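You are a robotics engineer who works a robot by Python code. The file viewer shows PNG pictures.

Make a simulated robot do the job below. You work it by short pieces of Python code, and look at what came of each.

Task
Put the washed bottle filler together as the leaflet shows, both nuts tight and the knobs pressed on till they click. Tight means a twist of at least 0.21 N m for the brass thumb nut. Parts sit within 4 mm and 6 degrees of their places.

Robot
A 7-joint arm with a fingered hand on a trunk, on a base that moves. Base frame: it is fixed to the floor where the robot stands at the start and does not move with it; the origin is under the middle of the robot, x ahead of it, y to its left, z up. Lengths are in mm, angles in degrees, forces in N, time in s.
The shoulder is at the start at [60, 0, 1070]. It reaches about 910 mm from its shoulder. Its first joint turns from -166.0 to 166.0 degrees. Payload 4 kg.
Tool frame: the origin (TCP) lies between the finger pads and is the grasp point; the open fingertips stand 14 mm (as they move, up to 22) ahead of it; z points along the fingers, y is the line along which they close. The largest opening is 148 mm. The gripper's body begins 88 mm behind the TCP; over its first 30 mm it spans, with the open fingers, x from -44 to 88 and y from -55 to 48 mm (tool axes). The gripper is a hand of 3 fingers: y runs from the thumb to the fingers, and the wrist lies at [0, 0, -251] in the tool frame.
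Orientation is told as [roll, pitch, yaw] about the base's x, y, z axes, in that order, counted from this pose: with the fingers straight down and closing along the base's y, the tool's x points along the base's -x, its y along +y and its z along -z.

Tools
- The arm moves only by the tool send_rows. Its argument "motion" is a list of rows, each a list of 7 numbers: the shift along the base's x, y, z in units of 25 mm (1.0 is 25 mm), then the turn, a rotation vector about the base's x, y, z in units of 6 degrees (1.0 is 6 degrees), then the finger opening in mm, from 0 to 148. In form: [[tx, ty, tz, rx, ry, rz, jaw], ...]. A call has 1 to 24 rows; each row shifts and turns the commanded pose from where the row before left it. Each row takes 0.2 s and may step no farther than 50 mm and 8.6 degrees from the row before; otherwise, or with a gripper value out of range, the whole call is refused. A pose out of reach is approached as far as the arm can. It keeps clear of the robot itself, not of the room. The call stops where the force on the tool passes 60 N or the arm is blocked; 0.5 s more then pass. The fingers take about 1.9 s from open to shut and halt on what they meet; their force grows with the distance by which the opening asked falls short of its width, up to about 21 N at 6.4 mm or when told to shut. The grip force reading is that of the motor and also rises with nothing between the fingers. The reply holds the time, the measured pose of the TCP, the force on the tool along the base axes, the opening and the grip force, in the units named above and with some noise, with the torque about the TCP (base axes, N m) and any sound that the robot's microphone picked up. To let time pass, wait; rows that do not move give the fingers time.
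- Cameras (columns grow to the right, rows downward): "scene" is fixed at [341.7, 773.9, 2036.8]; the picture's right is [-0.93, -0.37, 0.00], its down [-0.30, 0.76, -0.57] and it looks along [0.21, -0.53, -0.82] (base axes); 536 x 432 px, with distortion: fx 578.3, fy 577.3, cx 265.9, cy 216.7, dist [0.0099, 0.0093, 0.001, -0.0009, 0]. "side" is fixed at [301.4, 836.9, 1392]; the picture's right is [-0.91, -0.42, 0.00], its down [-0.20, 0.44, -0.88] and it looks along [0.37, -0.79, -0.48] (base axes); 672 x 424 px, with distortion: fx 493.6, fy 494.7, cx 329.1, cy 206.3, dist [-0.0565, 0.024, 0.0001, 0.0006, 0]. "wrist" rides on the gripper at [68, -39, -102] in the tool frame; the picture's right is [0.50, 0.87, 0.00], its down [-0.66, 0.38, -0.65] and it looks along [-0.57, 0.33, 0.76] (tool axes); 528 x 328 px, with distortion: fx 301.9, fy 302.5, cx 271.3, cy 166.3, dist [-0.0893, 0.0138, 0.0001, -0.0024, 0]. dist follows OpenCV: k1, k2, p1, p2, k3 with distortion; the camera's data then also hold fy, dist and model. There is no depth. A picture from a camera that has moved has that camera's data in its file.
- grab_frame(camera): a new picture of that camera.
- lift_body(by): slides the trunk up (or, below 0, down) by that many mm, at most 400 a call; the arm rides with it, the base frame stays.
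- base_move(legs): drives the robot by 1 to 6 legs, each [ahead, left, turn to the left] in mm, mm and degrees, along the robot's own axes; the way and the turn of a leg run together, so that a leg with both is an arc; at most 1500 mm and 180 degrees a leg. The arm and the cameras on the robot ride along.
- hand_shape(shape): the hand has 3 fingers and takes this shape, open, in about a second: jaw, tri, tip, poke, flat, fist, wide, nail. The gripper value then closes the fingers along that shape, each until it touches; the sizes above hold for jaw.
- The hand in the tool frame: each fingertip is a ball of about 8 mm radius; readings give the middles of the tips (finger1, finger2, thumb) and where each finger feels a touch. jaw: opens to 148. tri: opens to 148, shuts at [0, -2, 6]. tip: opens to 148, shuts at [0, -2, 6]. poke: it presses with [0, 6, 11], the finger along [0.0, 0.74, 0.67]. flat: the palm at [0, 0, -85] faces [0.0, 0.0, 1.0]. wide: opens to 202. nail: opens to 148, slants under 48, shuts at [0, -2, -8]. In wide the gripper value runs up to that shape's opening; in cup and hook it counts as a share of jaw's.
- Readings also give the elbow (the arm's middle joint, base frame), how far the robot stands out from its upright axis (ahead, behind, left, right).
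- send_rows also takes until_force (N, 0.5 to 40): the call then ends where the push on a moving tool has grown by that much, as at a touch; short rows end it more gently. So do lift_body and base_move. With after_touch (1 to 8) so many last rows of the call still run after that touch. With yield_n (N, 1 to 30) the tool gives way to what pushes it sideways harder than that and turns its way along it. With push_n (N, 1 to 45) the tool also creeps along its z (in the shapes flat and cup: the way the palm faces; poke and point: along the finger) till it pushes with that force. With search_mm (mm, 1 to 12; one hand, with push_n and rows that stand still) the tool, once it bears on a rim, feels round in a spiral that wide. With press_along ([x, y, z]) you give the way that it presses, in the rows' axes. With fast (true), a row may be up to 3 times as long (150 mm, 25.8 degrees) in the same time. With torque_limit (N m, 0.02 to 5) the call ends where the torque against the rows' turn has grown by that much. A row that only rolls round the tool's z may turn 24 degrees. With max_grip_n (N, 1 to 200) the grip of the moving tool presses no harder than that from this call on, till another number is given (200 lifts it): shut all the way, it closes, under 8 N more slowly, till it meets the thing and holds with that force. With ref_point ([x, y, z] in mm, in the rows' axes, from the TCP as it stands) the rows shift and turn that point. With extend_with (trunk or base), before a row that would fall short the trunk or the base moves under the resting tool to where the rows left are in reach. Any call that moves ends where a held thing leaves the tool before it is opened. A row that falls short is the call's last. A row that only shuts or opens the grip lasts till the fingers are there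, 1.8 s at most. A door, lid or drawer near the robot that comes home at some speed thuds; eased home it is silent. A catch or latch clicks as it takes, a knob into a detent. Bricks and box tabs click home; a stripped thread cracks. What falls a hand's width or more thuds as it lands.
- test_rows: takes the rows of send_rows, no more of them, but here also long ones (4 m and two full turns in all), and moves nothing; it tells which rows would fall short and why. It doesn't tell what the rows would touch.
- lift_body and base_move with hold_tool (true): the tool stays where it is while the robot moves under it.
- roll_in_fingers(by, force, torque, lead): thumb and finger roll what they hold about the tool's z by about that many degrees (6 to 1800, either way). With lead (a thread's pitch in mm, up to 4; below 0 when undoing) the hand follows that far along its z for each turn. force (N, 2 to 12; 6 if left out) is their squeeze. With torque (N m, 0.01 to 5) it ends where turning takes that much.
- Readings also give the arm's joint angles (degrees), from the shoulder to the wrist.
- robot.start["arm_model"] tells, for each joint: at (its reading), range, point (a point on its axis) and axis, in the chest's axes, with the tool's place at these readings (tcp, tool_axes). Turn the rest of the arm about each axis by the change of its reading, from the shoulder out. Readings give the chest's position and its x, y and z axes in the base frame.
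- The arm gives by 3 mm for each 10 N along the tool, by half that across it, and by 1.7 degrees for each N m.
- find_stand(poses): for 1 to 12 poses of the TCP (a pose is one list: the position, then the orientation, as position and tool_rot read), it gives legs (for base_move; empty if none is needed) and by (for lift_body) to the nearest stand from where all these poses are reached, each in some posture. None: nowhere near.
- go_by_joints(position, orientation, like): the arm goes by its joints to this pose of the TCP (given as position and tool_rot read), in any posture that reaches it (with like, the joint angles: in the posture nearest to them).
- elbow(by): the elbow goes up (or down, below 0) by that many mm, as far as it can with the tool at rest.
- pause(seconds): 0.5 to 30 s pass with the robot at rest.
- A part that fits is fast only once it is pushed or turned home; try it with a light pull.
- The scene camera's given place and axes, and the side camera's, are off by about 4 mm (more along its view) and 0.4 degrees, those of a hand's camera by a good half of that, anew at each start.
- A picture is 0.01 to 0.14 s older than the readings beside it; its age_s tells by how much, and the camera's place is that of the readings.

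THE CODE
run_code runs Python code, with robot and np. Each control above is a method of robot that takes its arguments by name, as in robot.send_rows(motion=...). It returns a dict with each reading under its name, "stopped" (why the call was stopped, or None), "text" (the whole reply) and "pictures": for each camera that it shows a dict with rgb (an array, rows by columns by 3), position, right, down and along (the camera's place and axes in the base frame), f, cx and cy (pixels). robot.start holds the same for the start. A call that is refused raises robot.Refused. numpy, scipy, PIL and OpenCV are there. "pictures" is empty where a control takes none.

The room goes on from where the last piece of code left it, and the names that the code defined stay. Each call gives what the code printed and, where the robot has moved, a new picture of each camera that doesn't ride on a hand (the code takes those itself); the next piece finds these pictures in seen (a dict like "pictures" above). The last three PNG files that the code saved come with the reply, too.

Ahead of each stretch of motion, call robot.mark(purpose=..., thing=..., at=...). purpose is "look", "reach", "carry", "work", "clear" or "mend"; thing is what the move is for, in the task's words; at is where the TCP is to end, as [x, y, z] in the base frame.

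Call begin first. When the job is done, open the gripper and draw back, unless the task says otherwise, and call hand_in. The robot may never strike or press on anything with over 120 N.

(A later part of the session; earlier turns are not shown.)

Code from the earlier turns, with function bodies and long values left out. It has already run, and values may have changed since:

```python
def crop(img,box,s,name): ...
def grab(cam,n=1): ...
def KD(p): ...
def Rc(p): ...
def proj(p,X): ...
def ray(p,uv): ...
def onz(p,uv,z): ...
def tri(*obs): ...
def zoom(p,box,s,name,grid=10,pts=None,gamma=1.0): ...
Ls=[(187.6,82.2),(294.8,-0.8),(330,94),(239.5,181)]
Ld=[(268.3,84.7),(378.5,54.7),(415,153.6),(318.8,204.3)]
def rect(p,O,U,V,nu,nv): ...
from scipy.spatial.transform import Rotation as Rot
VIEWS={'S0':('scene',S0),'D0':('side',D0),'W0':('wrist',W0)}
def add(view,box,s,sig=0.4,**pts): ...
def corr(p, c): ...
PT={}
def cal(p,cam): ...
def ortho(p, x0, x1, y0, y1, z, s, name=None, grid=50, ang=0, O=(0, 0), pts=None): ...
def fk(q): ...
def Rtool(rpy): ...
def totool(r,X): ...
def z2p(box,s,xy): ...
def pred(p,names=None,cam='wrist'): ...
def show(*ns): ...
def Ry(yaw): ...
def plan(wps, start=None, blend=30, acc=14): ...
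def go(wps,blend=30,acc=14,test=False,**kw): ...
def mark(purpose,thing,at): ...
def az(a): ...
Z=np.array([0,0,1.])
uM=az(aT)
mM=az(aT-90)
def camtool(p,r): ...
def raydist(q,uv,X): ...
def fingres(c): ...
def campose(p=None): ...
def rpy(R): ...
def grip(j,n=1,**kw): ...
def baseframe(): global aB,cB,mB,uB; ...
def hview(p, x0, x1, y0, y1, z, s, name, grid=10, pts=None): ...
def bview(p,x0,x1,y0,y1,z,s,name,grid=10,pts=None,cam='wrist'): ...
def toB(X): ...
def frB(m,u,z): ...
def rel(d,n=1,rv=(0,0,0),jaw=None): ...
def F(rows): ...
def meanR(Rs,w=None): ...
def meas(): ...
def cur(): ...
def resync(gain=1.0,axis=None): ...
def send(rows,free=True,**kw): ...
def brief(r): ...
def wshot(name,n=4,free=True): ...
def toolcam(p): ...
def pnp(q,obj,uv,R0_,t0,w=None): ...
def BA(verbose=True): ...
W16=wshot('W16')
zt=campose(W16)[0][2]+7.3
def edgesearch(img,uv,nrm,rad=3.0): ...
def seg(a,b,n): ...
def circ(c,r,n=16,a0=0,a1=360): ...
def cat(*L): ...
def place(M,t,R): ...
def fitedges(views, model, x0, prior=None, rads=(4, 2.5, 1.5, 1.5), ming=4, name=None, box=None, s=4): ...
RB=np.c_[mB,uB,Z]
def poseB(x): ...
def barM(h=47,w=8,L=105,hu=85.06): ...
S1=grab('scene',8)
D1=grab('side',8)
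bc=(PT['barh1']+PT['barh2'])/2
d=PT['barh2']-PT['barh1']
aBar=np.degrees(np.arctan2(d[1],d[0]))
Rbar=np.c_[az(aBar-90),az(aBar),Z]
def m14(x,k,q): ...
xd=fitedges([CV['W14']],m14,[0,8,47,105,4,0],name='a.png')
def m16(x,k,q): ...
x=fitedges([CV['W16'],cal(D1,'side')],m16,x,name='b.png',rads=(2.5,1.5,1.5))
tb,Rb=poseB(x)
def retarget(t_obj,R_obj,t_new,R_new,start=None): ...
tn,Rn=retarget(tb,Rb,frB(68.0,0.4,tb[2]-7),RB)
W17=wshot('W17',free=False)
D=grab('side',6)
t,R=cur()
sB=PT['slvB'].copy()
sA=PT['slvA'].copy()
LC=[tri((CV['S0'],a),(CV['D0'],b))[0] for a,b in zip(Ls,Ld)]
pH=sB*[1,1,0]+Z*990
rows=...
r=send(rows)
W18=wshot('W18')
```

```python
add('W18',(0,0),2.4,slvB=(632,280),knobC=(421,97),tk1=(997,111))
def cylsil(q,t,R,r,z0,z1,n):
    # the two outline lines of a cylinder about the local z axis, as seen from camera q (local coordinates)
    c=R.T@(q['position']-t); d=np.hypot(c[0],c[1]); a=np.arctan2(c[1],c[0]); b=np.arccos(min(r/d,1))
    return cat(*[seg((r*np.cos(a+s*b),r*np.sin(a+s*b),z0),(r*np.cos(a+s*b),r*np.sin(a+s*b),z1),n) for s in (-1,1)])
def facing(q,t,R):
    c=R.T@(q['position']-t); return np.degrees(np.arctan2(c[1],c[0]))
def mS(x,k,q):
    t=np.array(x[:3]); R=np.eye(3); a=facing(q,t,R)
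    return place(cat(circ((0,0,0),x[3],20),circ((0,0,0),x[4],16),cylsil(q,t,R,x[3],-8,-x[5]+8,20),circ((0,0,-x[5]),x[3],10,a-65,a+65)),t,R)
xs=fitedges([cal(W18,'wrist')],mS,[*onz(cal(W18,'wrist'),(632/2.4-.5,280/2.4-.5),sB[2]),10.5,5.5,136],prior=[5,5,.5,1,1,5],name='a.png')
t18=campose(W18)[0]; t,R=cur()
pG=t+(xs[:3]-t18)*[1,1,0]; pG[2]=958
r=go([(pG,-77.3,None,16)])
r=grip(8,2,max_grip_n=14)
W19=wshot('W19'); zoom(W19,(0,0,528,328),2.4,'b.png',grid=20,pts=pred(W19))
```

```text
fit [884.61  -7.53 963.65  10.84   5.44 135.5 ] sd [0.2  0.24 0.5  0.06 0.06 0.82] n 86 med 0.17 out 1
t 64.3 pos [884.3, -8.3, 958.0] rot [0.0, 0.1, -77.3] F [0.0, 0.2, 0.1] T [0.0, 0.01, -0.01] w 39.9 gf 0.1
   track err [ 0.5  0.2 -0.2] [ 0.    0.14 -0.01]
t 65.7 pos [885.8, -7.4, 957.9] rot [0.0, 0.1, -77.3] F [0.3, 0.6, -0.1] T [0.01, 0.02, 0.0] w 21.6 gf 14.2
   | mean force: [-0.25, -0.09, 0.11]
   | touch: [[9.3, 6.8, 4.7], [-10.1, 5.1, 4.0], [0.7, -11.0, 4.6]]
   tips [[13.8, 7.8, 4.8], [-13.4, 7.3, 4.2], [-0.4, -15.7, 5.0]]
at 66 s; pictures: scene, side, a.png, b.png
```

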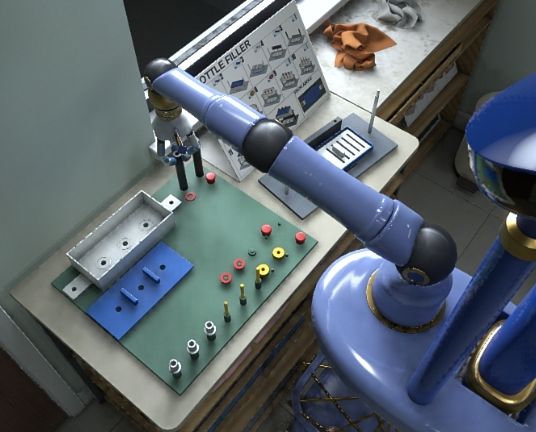

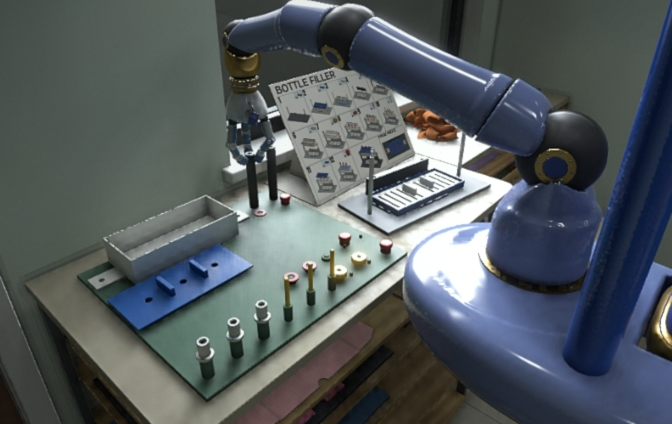

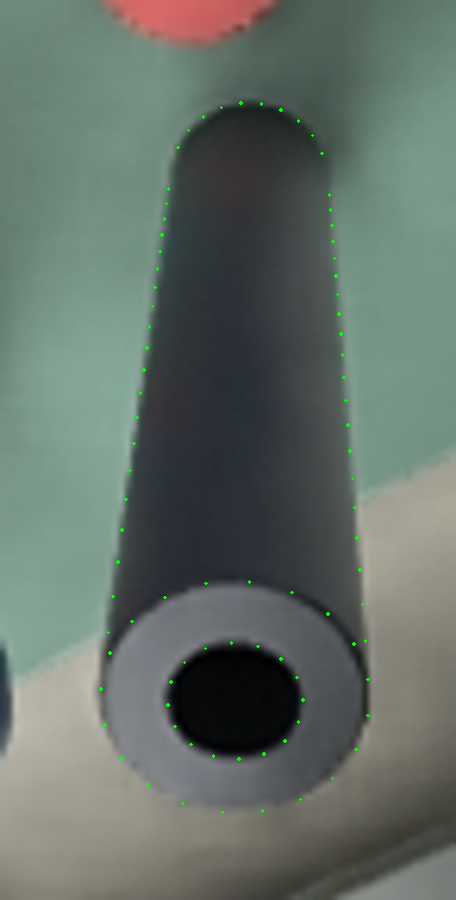

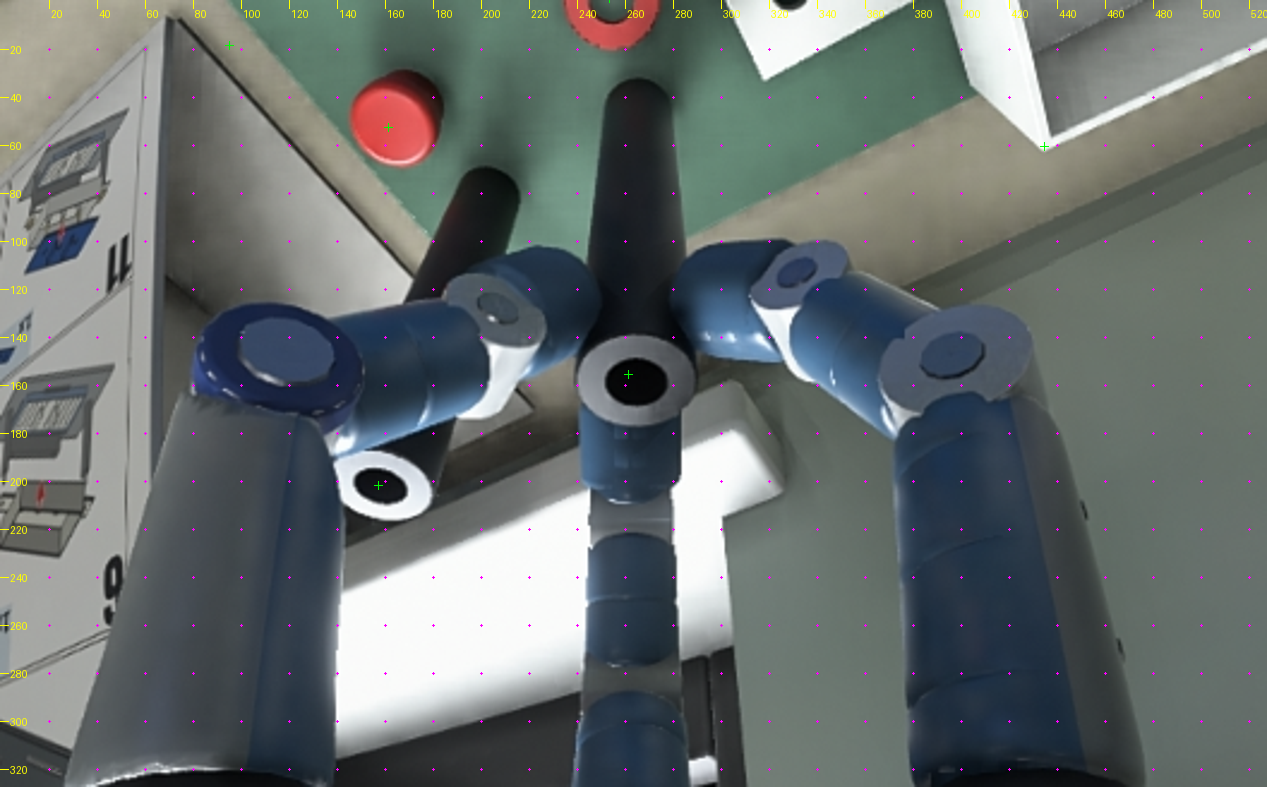

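```python
add('W19',(0,0),2.4,slvA=(379,486),knobC=(393,129),tk1=(1046,150))
t,R=cur(); pH=PT['postL']*[1,1,0]+Z*1168
rows=plan([(t+Z*40,None,None,18),((800,5,1075),None,None,47),(pH+Z*4+np.array([40,25,0]),None,None,47),(pH,None,None,25)],blend=[15,50,25],acc=10)
print(len(rows),robot.test_rows(motion=rows)['text'])
mark('carry','black sleeve',pH*[1,1,0]+Z*963)
r=send(rows); print(r['fingertips'],r['joint angles'])
W20=wshot('W20'); zoom(W20,(0,0,528,328),2.4,'a.png',grid=20,pts=pred(W20))
zoom(W20,(225,0,305,90),10,'b.png',pts=pred(W20))
D=grab('side',6); zoom(D,(320,30,430,220),5,'c.png')
```

```text
13 every row is in reach
fingertips at the last pose, as now bent (base frame): [[631.0, -73.0, 1164.0], [637.0, -100.0, 1165.0], [611.0, -92.0, 1164.0]]
t 68.7 pos [626.0, -87.8, 1169.6] rot [0.0, 0.1, -77.2] F [0.3, -0.5, -0.6] T [-0.01, 0.01, 0.01] w 21.5 gf 14.0
   | touch: [[9.5, 6.4, 6.1], [-9.8, 4.8, 4.3], [1.1, -10.8, 5.3]]
   track err [-1.1  1.   1.4] [0.02 0.11 0.07]
[[13.8, 7.8, 4.8], [-14.0, 8.1, 3.4], [-0.4, -15.7, 5.0]] [-19.3, 18.1, -49.7, 90.9, 14.1, 77.6, -61.1]
at 69 s; pictures: scene, side, a.png, b.png, c.png
```

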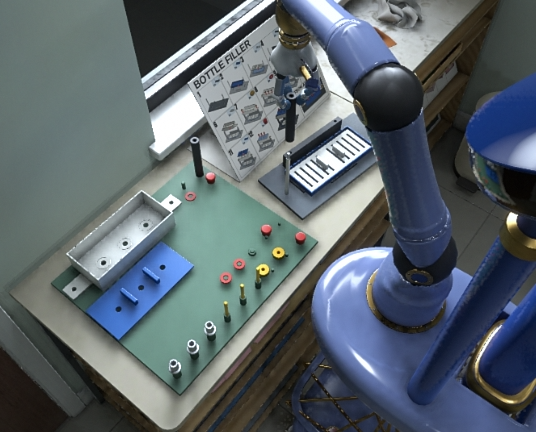

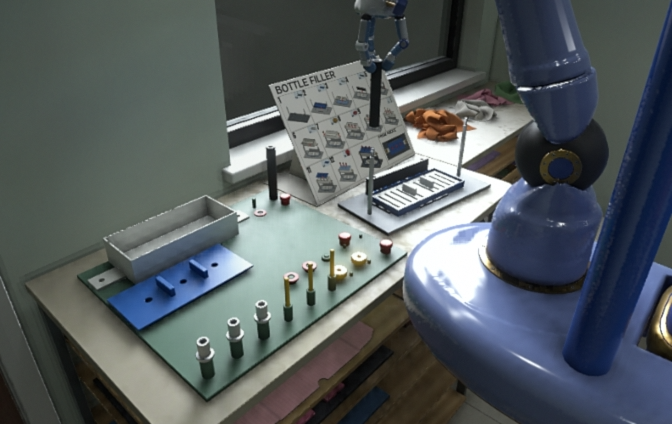

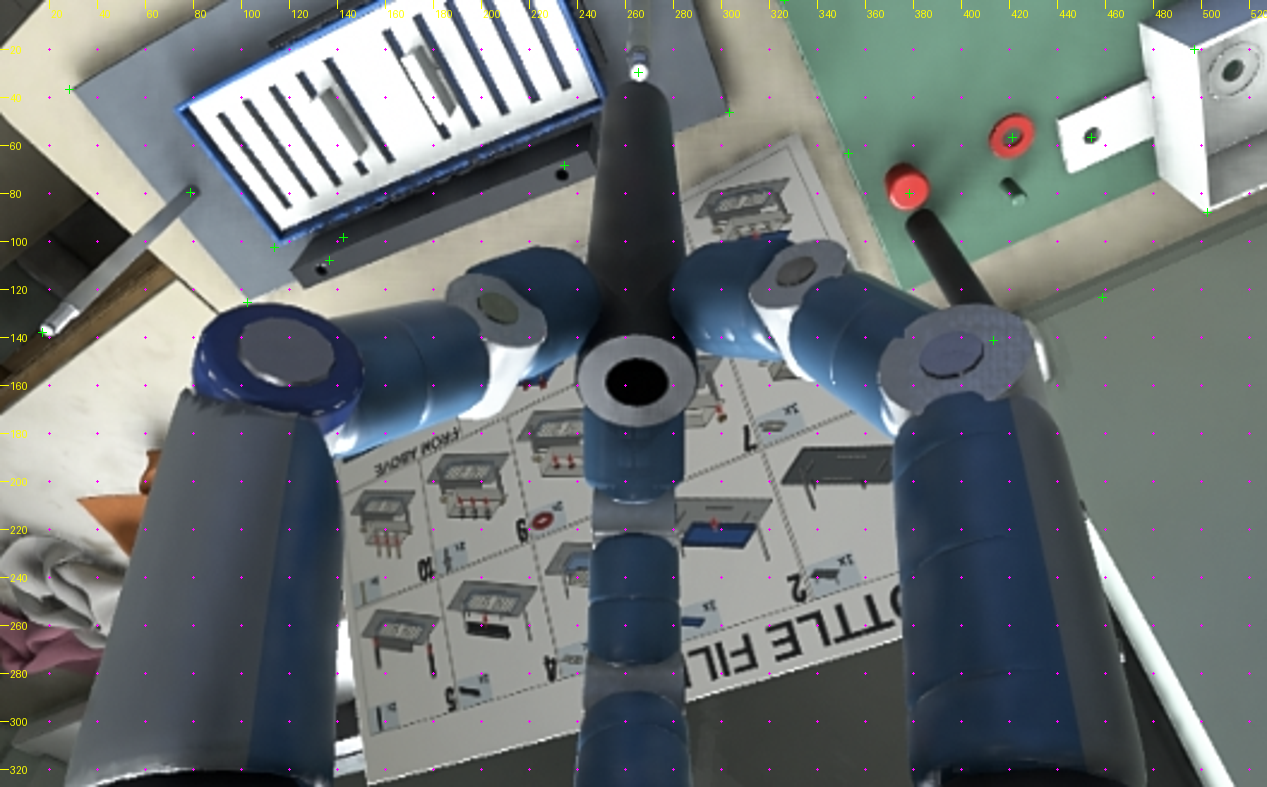

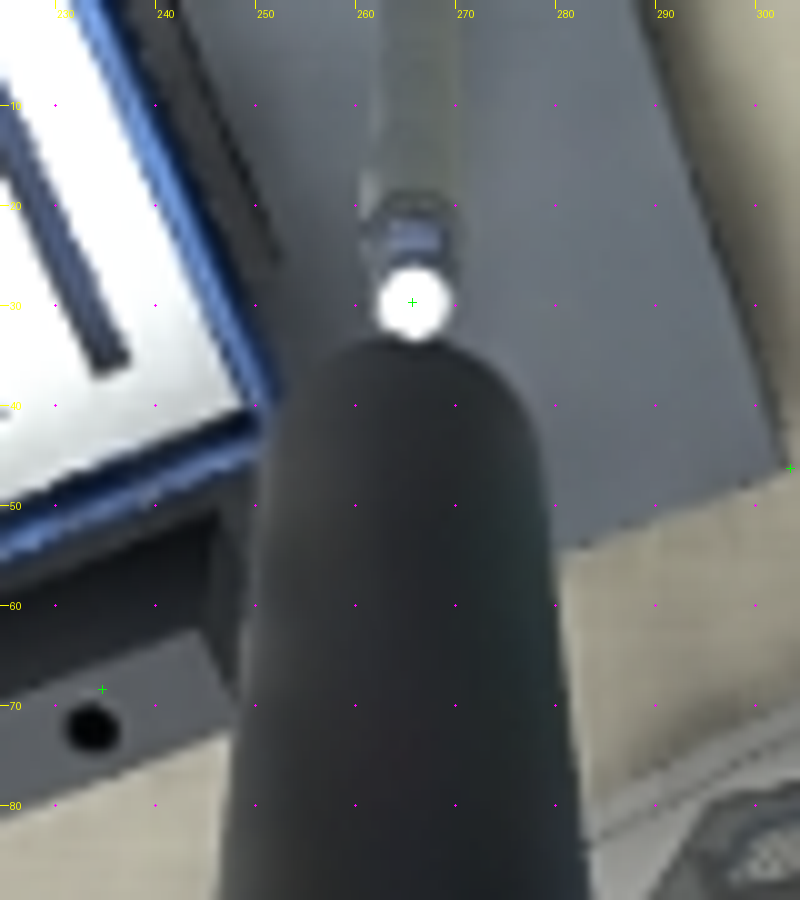

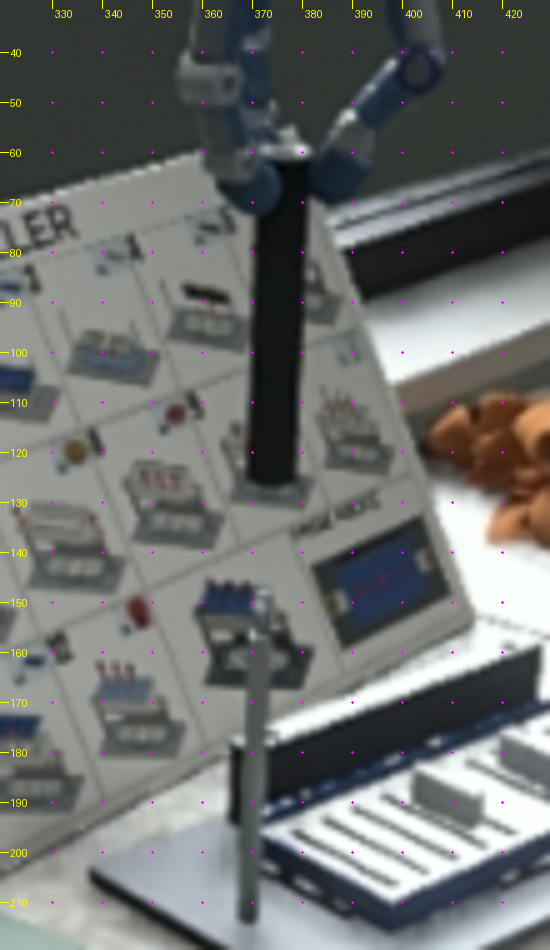

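```python
add('W20',(225,0),10,sig=.3,postL=(414,303),bFL=(788,470)); add('W20',(0,0),2.4,sig=.6,postR=(47,332),bNR=(73,90),ear1=(1092,135),ringC=(1012,136),tk1=(1206,211),knobC=(909,192),tNR=(175,108))
BA(); baseframe(); show('postL','postR','slvA','ear1','ear2')
def sleevefit(p,q,name):
    t0,R0_=campose(p)
    def mS(x,k,q):
        t=np.array(x[:3]); R=Rot.from_rotvec(np.radians([x[3],x[4],0])).as_matrix(); a=facing(q,t,R)
        return place(cat(circ((0,0,0),xs[3],20),circ((0,0,0),xs[4],16),cylsil(q,t,R,xs[3],-42,-xs[5]+8,20),circ((0,0,-xs[5]),xs[3],12,a-65,a+65)),t,R)
    x=fitedges([q],mS,[*(t0+5.7*Z),0,0],prior=[3,3,1,3,3],name=name,rads=(5,3,1.5,1.5))
    R=Rot.from_rotvec(np.radians([x[3],x[4],0])).as_matrix(); foot=x[:3]-xs[5]*R[:,2]; print('top-tcp',(x[:3]-t0).round(1),'foot',foot.round(1)); return foot,R
foot,Rs=sleevefit(W20,CV['W20'],'a.png')
pt=onz(CV['W20'],z2p((225,0),10,(414,303)),PT['postL'][2]); print(pt,PT['postL'])
```

```text
{'scene': array([ 1.47,  0.04,  3.29, -0.11, -0.01, -0.04]), 'side': array([ 4.11, -2.18,  2.8 , -0.14, -0.05, -0.07]), 'wrist': array([ 2.85,  0.51, -4.38, -0.03,  0.32,  0.14])} cost 64.8 n 202 fing [-0.3  0.8 -0.8]
W0 [ 0.3  1.6 -0.3]; W1 [ 1.   0.8 -0.6]; W11 [ 0.1 -0.   0.1]; W12 [-0.1 -0.2  0.2]; W14 [ 0.4 -0.2  0.1]; W15 [ 0.1 -0.1  0.1]; W16 [ 0.3  0.2 -0. ]; W18 [-0.8  0.2 -0.6]; W19 [-0.4 -0.2  0.2]; W2 [-0.6 -0.4  0. ]; W20 [ 0.1  0.5 -0.8]; W3 [-0.3 -0.4  0.1]; W7 [ 1.1 -1.   0.8]; W8 [0.2 0.5 0.1]; W9 [-0.  -0.2  0.3]; 
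out W1 tk2 [ 0.1  -1.09]
base [ 557.  -232.2    0. ] 64.01 320.7
pinL 67.8 85.1 862.6; pinR 68.0 -84.8 862.7; bFL 83.9 185.0 832.5; bNL -84.4 185.0 832.5; bNR -84.4 -183.3 832.5; postL [627.2 -88.1 991.8]; postR [ 486.7 -376.3  991.8]; slvA [865.2 -64.6 964. ]; ear1 [891.2  49.7 834.7]; ear2 [986.7 354.9 834.7]; 
fit [ 627.68  -87.47 1176.32   -0.11    0.71] sd [0.3  0.31 0.51 0.1  0.11] n 87 med 0.3 out 0
top-tcp [ 1.5 -0.1  7.3] foot [ 626.   -87.7 1040.8]
[627.28628757 -88.09918162 991.78241295] [627.23927341 -88.05758062 991.78241295]
at 69 s; pictures: a.png
```

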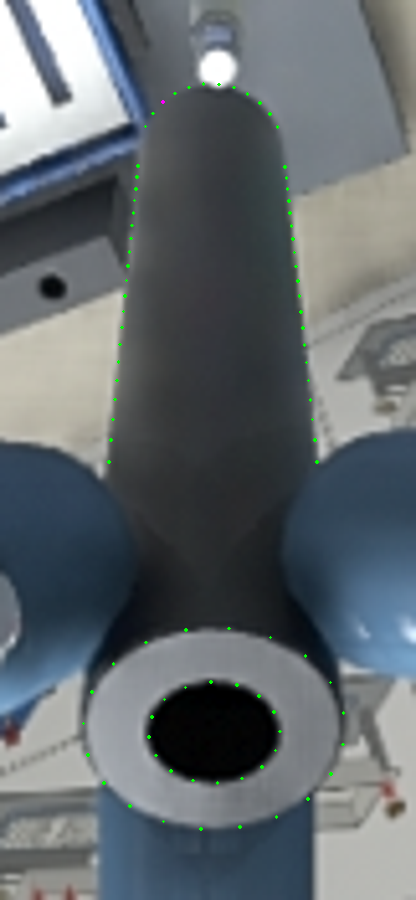

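```python
def put_sleeve(foot,Rs,pt):
    tn,Rn=retarget(foot,Rs,pt*[1,1,0]+Z*(pt[2]+7),np.eye(3)); print(tn.round(1),rpy(Rn).round(2))
    go([(tn+Z*14,Rn,None,16),(tn,None,None,10)],blend=5)
    r=send(rel(-Z*40,9),until_force=3.5)
    return r,tn
r,tn=put_sleeve(foot,Rs,pt)
if not r['stopped']:
    t,R=cur(); zend=tn[2]-(pt[2]+7-832.5)
    r=go([(t*[1,1,0]+Z*(zend+8),None,None,20)],free=False)
    r=send(rel(-Z*12,3),until_force=4); print(zend)
W21=wshot('W21',free=False); zoom(W21,(0,0,528,328),2.4,'a.png',grid=20,pts=pred(W21))
D=grab('side',6); zoom(D,(320,100,430,230),6,'c.png')
```

```text
[ 626.4  -88.5 1126.4] [  0.72   0.02 -77.28]
t 70.2 pos [626.7, -87.7, 1128.9] rot [0.9, -0.2, -77.3] F [0.2, -0.3, 0.0] T [-0.04, -0.03, -0.02] w 21.6 gf 14.2
   | touch: [[10.4, 6.2, 4.6], [-9.3, 5.1, 4.6], [1.2, -10.4, 4.5]]
   track err [-0.6  0.6  2.6] [ 0.23 -0.2  -0.03]
t 72.4 pos [627.6, -89.1, 1086.9] rot [0.7, 0.1, -77.4] F [0.2, 0.2, -0.5] T [-0.04, -0.02, -0.03] w 21.6 gf 14.1
   | touch: [[9.0, 5.6, 6.0], [-10.4, 5.2, 5.0], [1.1, -11.5, 4.8]]
   track err [ 1.1 -1.4 -0.2] [-0.11  0.06 -0.09]
t 74.3 pos [624.9, -89.1, 969.4] rot [0.7, 0.1, -77.4] F [1.4, 2.1, -0.1] T [0.0, 0.01, 0.0] w 21.3 gf 14.6
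   | touch: [[9.4, 5.4, 5.0], [-10.9, 5.5, 5.4], [1.2, -9.7, 5.0]]
t 75.6 pos [627.0, -89.0, 960.8] rot [0.7, 0.1, -77.4] F [0.8, 0.7, 1.8] T [-0.02, 0.01, -0.02] w 21.5 gf 14.0
   | touch: [[10.1, 5.7, 5.5], [-10.5, 4.9, 4.8], [1.1, -11.1, 5.4]]
   | stopped in row 3: the force on the tool changed by as much as was asked; the commanded pose now lies on the row's line, as far along as the tool got
960.0813812986568
at 76 s; pictures: scene, side, a.png, c.png
```

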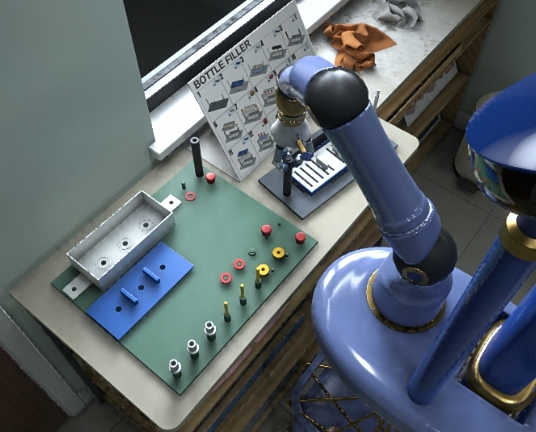

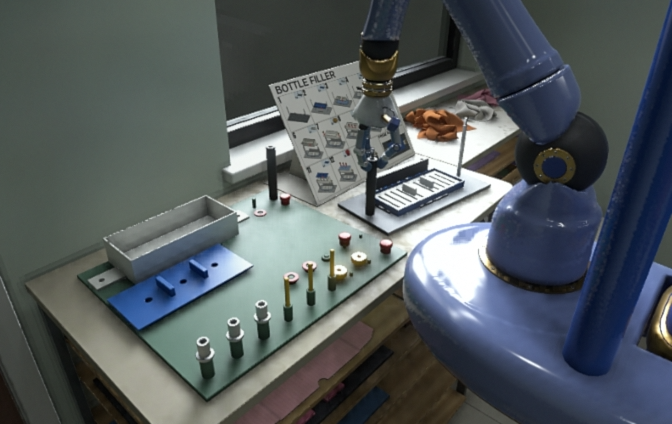

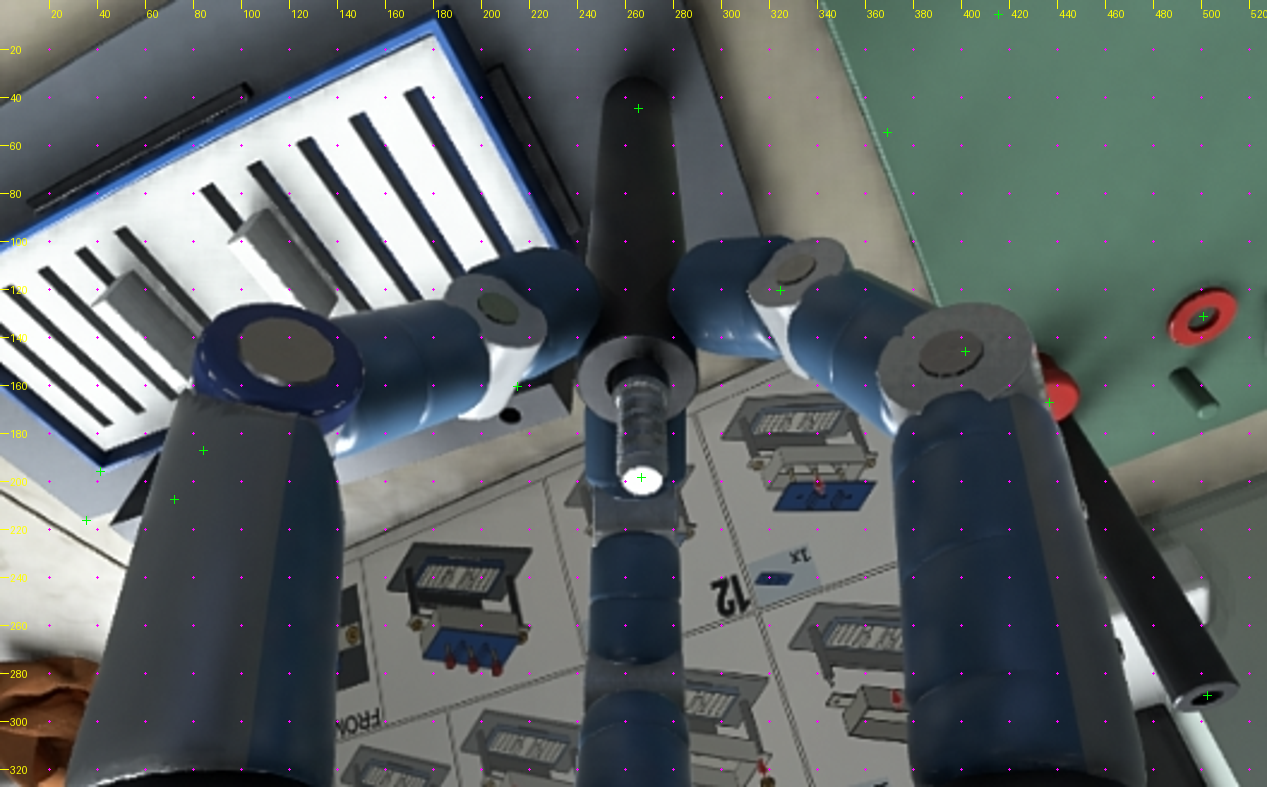

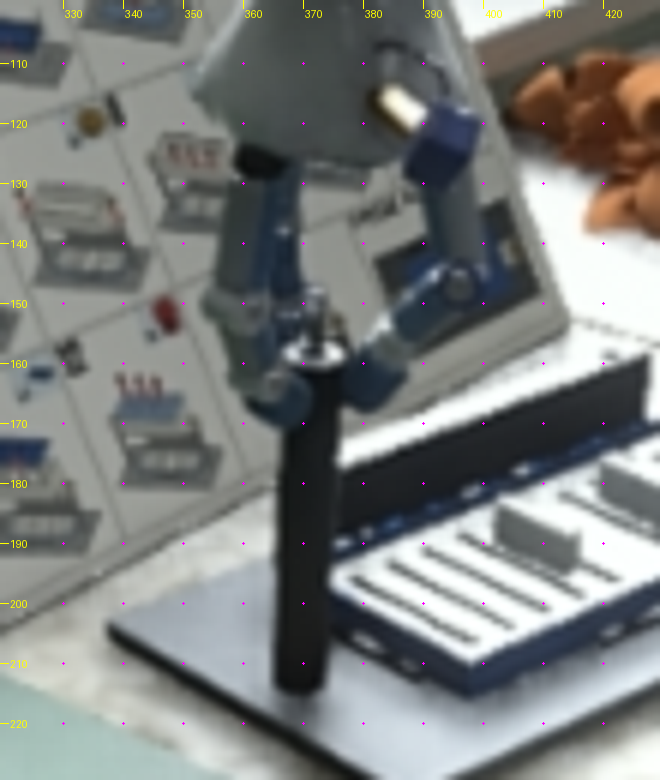

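```python
add('W21',(0,0),2.4,sig=.6,postL=(642,480),ringC=(1203,317),slvA=(1206,696))
X=onz(cal(W19,'wrist'),(168/2.4,20/2.4),826); print('leaflet corner',X@mM,X@uM)
def frM(m,u,z): return m*mM+u*uM+z*Z
t,R=cur(); sA=PT['slvA'].copy()
mark('clear','black sleeve',t*[1,1,0]+Z*1015)
send(rel((0,0,0),1,jaw=38))
pH=sA*[1,1,0]+Z*988
rows=plan([(t*[1,1,0]+Z*1022,-77.3,38,28),(frM(750,212,1015),None,None,47),(pH+Z*10+2*uM,None,None,35),(pH,None,None,15)],blend=[14,50,9])
mark('reach','black sleeve',pH-Z*30)
r=send(rows); print(r['fingertips'],r['joint angles'])
W22=wshot('W22'); zoom(W22,(0,0,528,328),2.4,'a.png',grid=20,pts=pred(W22))
hview(W22,-40,40,-40,40,sA[2],8,'b.png',grid=5)
```

```text
leaflet corner 747.1083405169662 147.44281735681616
t 76.8 pos [627.0, -89.6, 960.4] rot [0.7, 0.1, -77.4] F [0.7, 1.0, -0.8] T [0.0, 0.01, 0.0] w 37.1 gf 0.0
   | mean force: [0.16, 0.24, -0.04]
t 79.5 pos [865.0, -64.8, 985.9] rot [0.1, 0.0, -77.4] F [0.1, 1.5, 0.6] T [0.0, 0.02, 0.03] w 37.0 gf 0.1
   track err [-0.  -0.6 -2.1] [ 0.14 -0.02 -0.1 ]
[[23.8, 12.7, 5.8], [-23.2, 13.1, 6.6], [0.5, -26.4, 6.5]] [-6.4, 63.6, -34.0, 43.4, 30.7, 79.2, -45.6]
at 79 s; pictures: scene, side, a.png, b.png
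```

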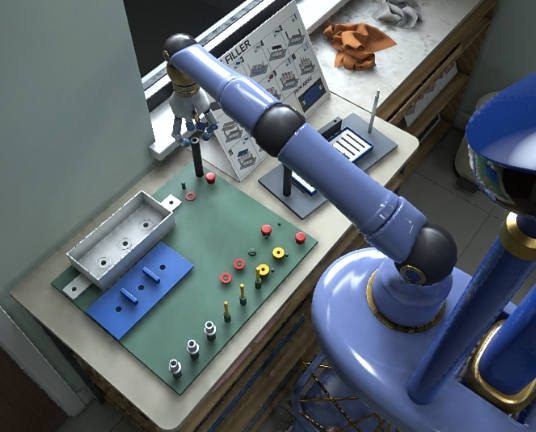

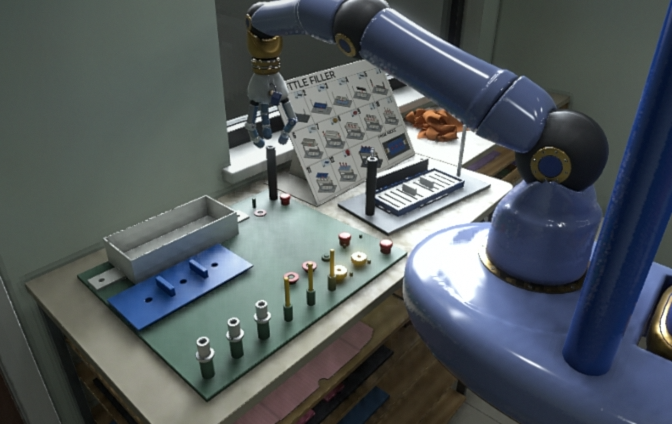

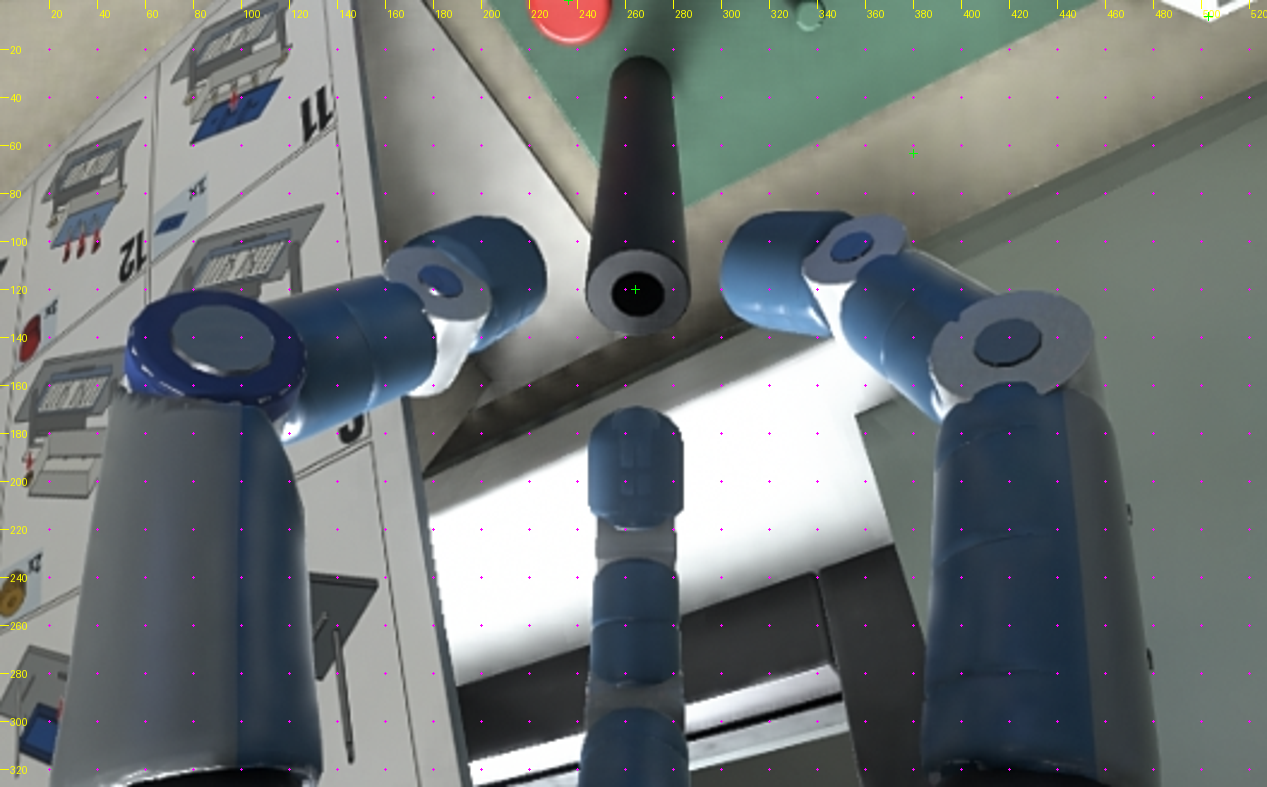

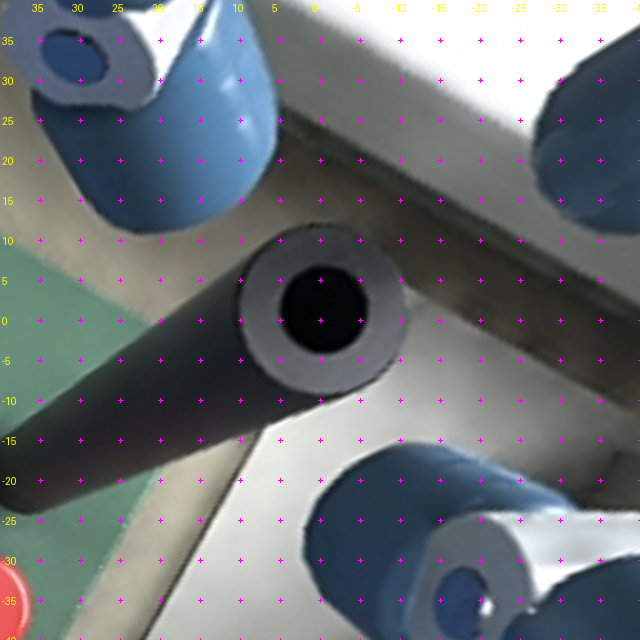

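```python
add('W22',(0,0),2.4,slvA=(638,293))
X=onz(cal(W22,'wrist'),(638/2.4-.5,293/2.4-.5),sA[2]); t,R=cur()
pG=t+(X-campose(W22)[0])*[1,1,0]; pG[2]=958
r=go([(pG,-77.3,None,16)])
r=grip(8,2,max_grip_n=14)
t,R=cur(); pH=PT['postR']*[1,1,0]+Z*1166
rows=plan([(t+Z*42,None,None,18),(frM(755,206,1075),None,None,47),(frB(50,20,1165),None,None,47),(pH,None,None,35)],blend=[12,45,60],acc=10)
print(len(rows),robot.test_rows(motion=rows)['text'])
mark('carry','black sleeve',pH*[1,1,0]+Z*961)
r=send(rows); print(r['fingertips'],r['joint angles'])
W23=wshot('W23'); zoom(W23,(0,0,528,328),2.4,'a.png',grid=20,pts=pred(W23))
zoom(W23,(225,0,305,90),10,'b.png',pts=pred(W23))
```

```text
t 80.5 pos [866.2, -64.4, 957.1] rot [0.2, 0.0, -77.4] F [1.0, -0.9, 0.1] T [0.01, 0.0, -0.02] w 37.0 gf 0.1
   track err [-0.1 -0.1 -1.3] [ 0.13  0.   -0.12]
t 81.9 pos [866.2, -64.5, 957.1] rot [0.2, 0.0, -77.4] F [-0.2, -0.2, 0.2] T [-0.03, 0.0, -0.02] w 19.3 gf 13.9
   | mean force: [0.04, 0.0, 0.32]
   | touch: [[9.2, 6.4, 5.4], [-10.2, 4.6, 4.9], [0.3, -10.4, 4.9]]
   tips [[13.7, 7.6, 5.6], [-13.9, 8.0, 4.5], [0.0, -15.9, 5.3]]
19 every row is in reach
fingertips at the last pose, as now bent (base frame): [[491.0, -361.0, 1161.0], [497.0, -388.0, 1161.0], [471.0, -380.0, 1161.0]]
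t 86.2 pos [487.0, -376.8, 1164.8] rot [0.2, 0.0, -77.4] F [-1.0, 0.2, 0.9] T [0.0, -0.01, 0.03] w 19.6 gf 13.6
   | touch: [[9.3, 6.3, 4.6], [-9.9, 4.1, 5.5], [0.9, -10.9, 5.0]]
   track err [-0.1 -0.6 -1.2] [ 0.1   0.06 -0.06]
[[12.9, 7.2, 5.3], [-14.4, 7.3, 5.3], [0.0, -15.9, 5.3]] [39.4, 49.5, -39.6, 39.0, 29.5, 97.8, -92.3]
at 86 s; pictures: scene, side, a.png, b.png
```

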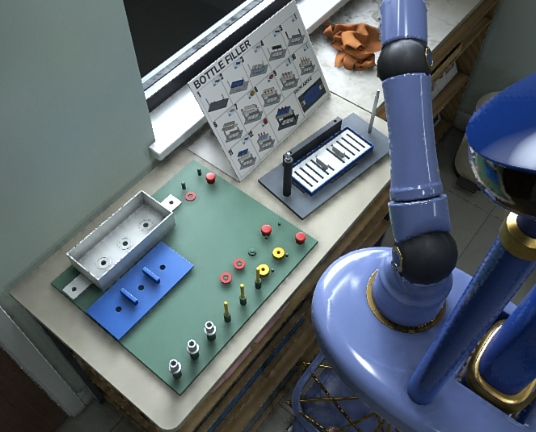

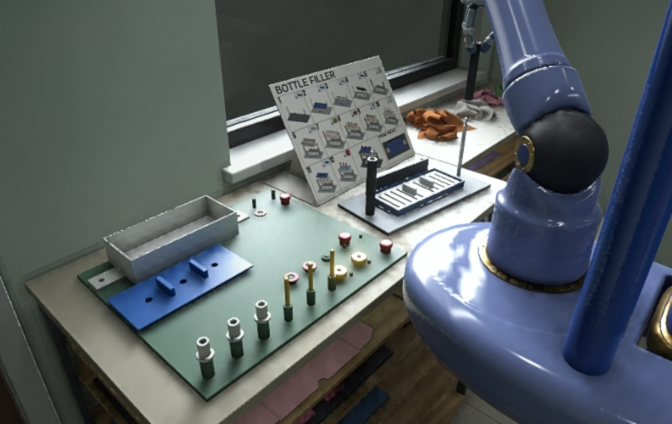

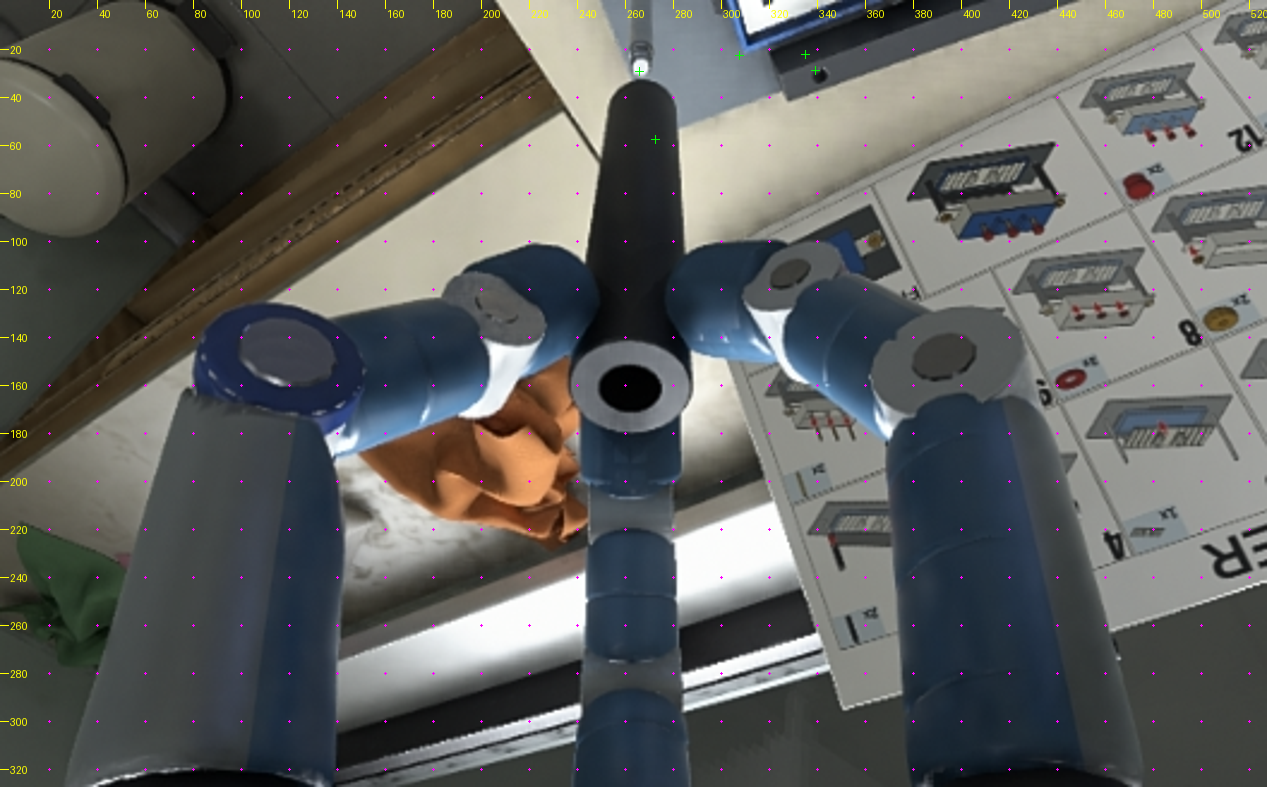

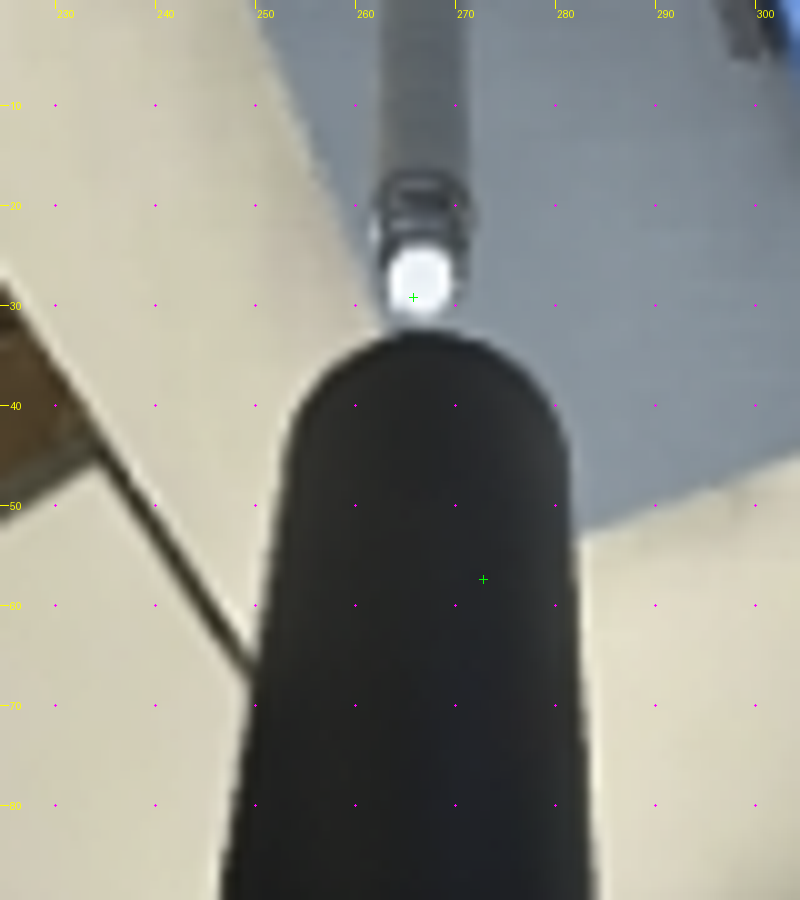

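```python
add('W23',(225,0),10,sig=.3,postR=(420,281)); add('W23',(0,0),2.4,sig=.6,tFR=(742,53))
q=cal(W23,'wrist'); foot,Rs=sleevefit(W23,q,'b.png')
pt=onz(q,z2p((225,0),10,(420,281)),PT['postR'][2]); print(pt,PT['postR'])
r,tn=put_sleeve(foot,Rs,pt)
if not r['stopped']:
    t,R=cur(); zend=tn[2]-(pt[2]+7-832.5)
    r=go([(t*[1,1,0]+Z*(zend+8),None,None,20)],free=False)
    r=send(rel(-Z*12,3),until_force=4); print(zend)
W24=wshot('W24',free=False); zoom(W24,(0,0,528,328),2.4,'a.png',grid=20,pts=pred(W24))
```

```text
fit [ 487.16 -377.9  1172.96    1.02   -0.17] sd [0.26 0.3  0.46 0.1  0.09] n 88 med 0.24 out 0
top-tcp [ 0.6 -1.1  7.9] foot [ 487.6 -375.5 1037.5]
[ 486.09744617 -374.89197843  991.75721016] [ 486.66849514 -376.34740419  991.75721016]
[ 485.5 -373.6 1126.9] [ -0.33  -0.94 -77.35]
t 87.5 pos [484.8, -373.2, 1127.7] rot [-0.6, -0.8, -77.4] F [0.0, -0.1, 0.0] T [0.0, 0.0, -0.02] w 19.6 gf 14.3
   | touch: [[9.4, 6.6, 5.1], [-10.5, 4.6, 4.9], [1.1, -11.2, 5.0]]
   track err [-0.7 -0.4  1. ] [-0.23  0.13 -0.07]
t 89.6 pos [486.3, -373.5, 1099.1] rot [-0.6, -0.8, -77.4] F [-0.2, -0.8, 0.9] T [0.01, 0.0, 0.01] w 19.8 gf 14.1
   | touch: [[8.8, 5.5, 4.5], [-9.6, 5.0, 4.6], [0.8, -11.0, 5.3]]
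   | stopped in row 8: the force on the tool changed by as much as was asked; the commanded pose now lies on the row's line, as far along as the tool got
at 90 s; pictures: scene, side, b.png, a.png
```

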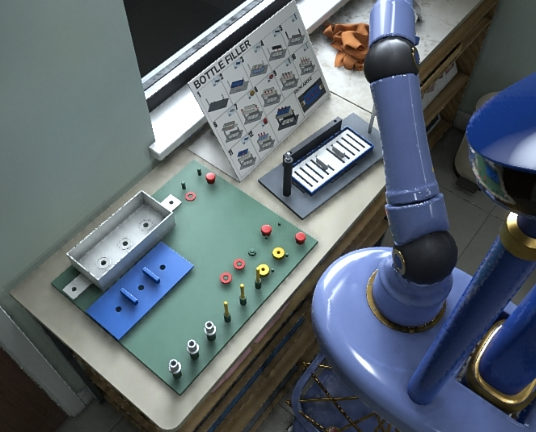

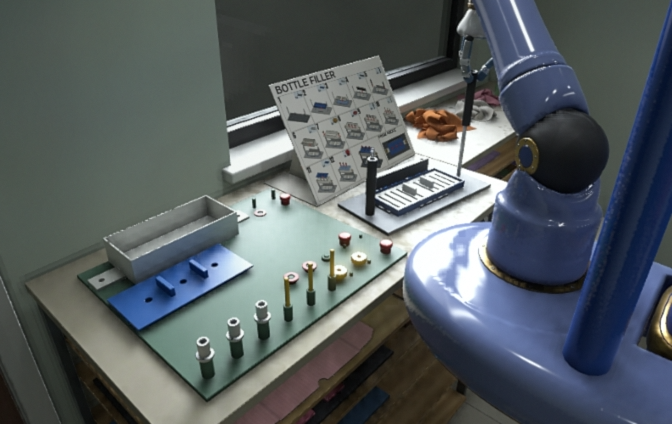

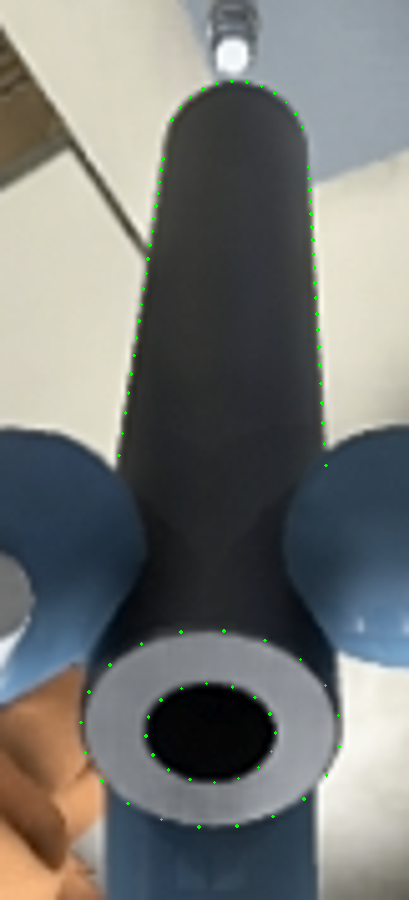

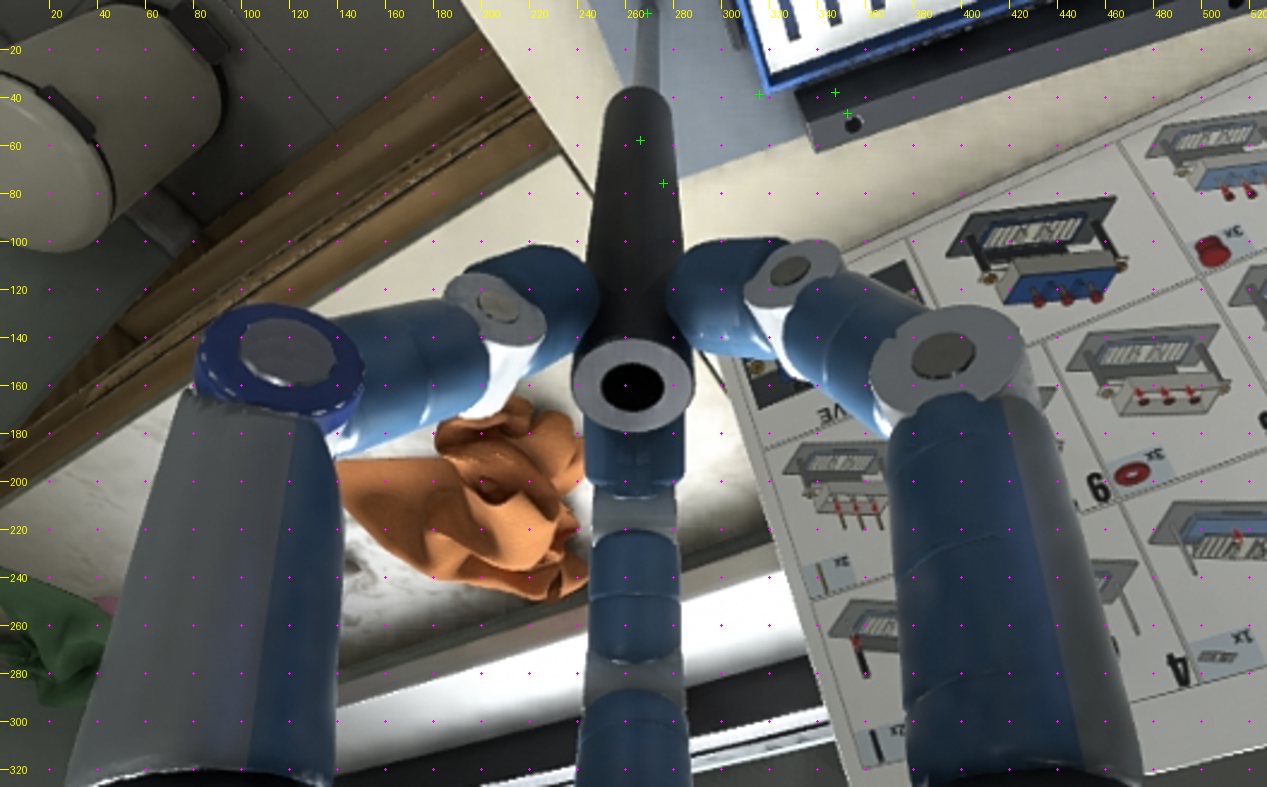

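```python
q=cal(W24,'wrist'); foot2,Rs2=sleevefit(W24,q,None)
zoom(W24,(235,0,300,70),12,'a.png',pts=list(proj(q,[PT['postR']*[1,1,0]+Z*z for z in (850,880,910,940,970)])))
print(foot2-PT['postR'], campose(W24)[0], rpy(campose(W24)[1]))
D=grab('side',8); zoom(D,(445,60,490,185),7,'b.png',pts=proj(cal(D,'side'),[PT['postR']*[1,1,0]+Z*z for z in (850,880,910,940,970,1000,1050,1100)]))
```

```text
fit [ 486.58 -374.48 1108.52   -1.27    0.07] sd [0.24 0.3  0.43 0.1  0.08] n 88 med 0.17 out 2
top-tcp [ 0.5 -0.2  8.3] foot [ 486.4 -377.5  973.1]
[ -0.25991555  -1.12912777 -18.70632525] [ 486.0278763  -374.25047282 1100.27044359] [ -0.50779909  -0.78533468 -77.394126  ]
at 90 s; pictures: a.png, b.png
```

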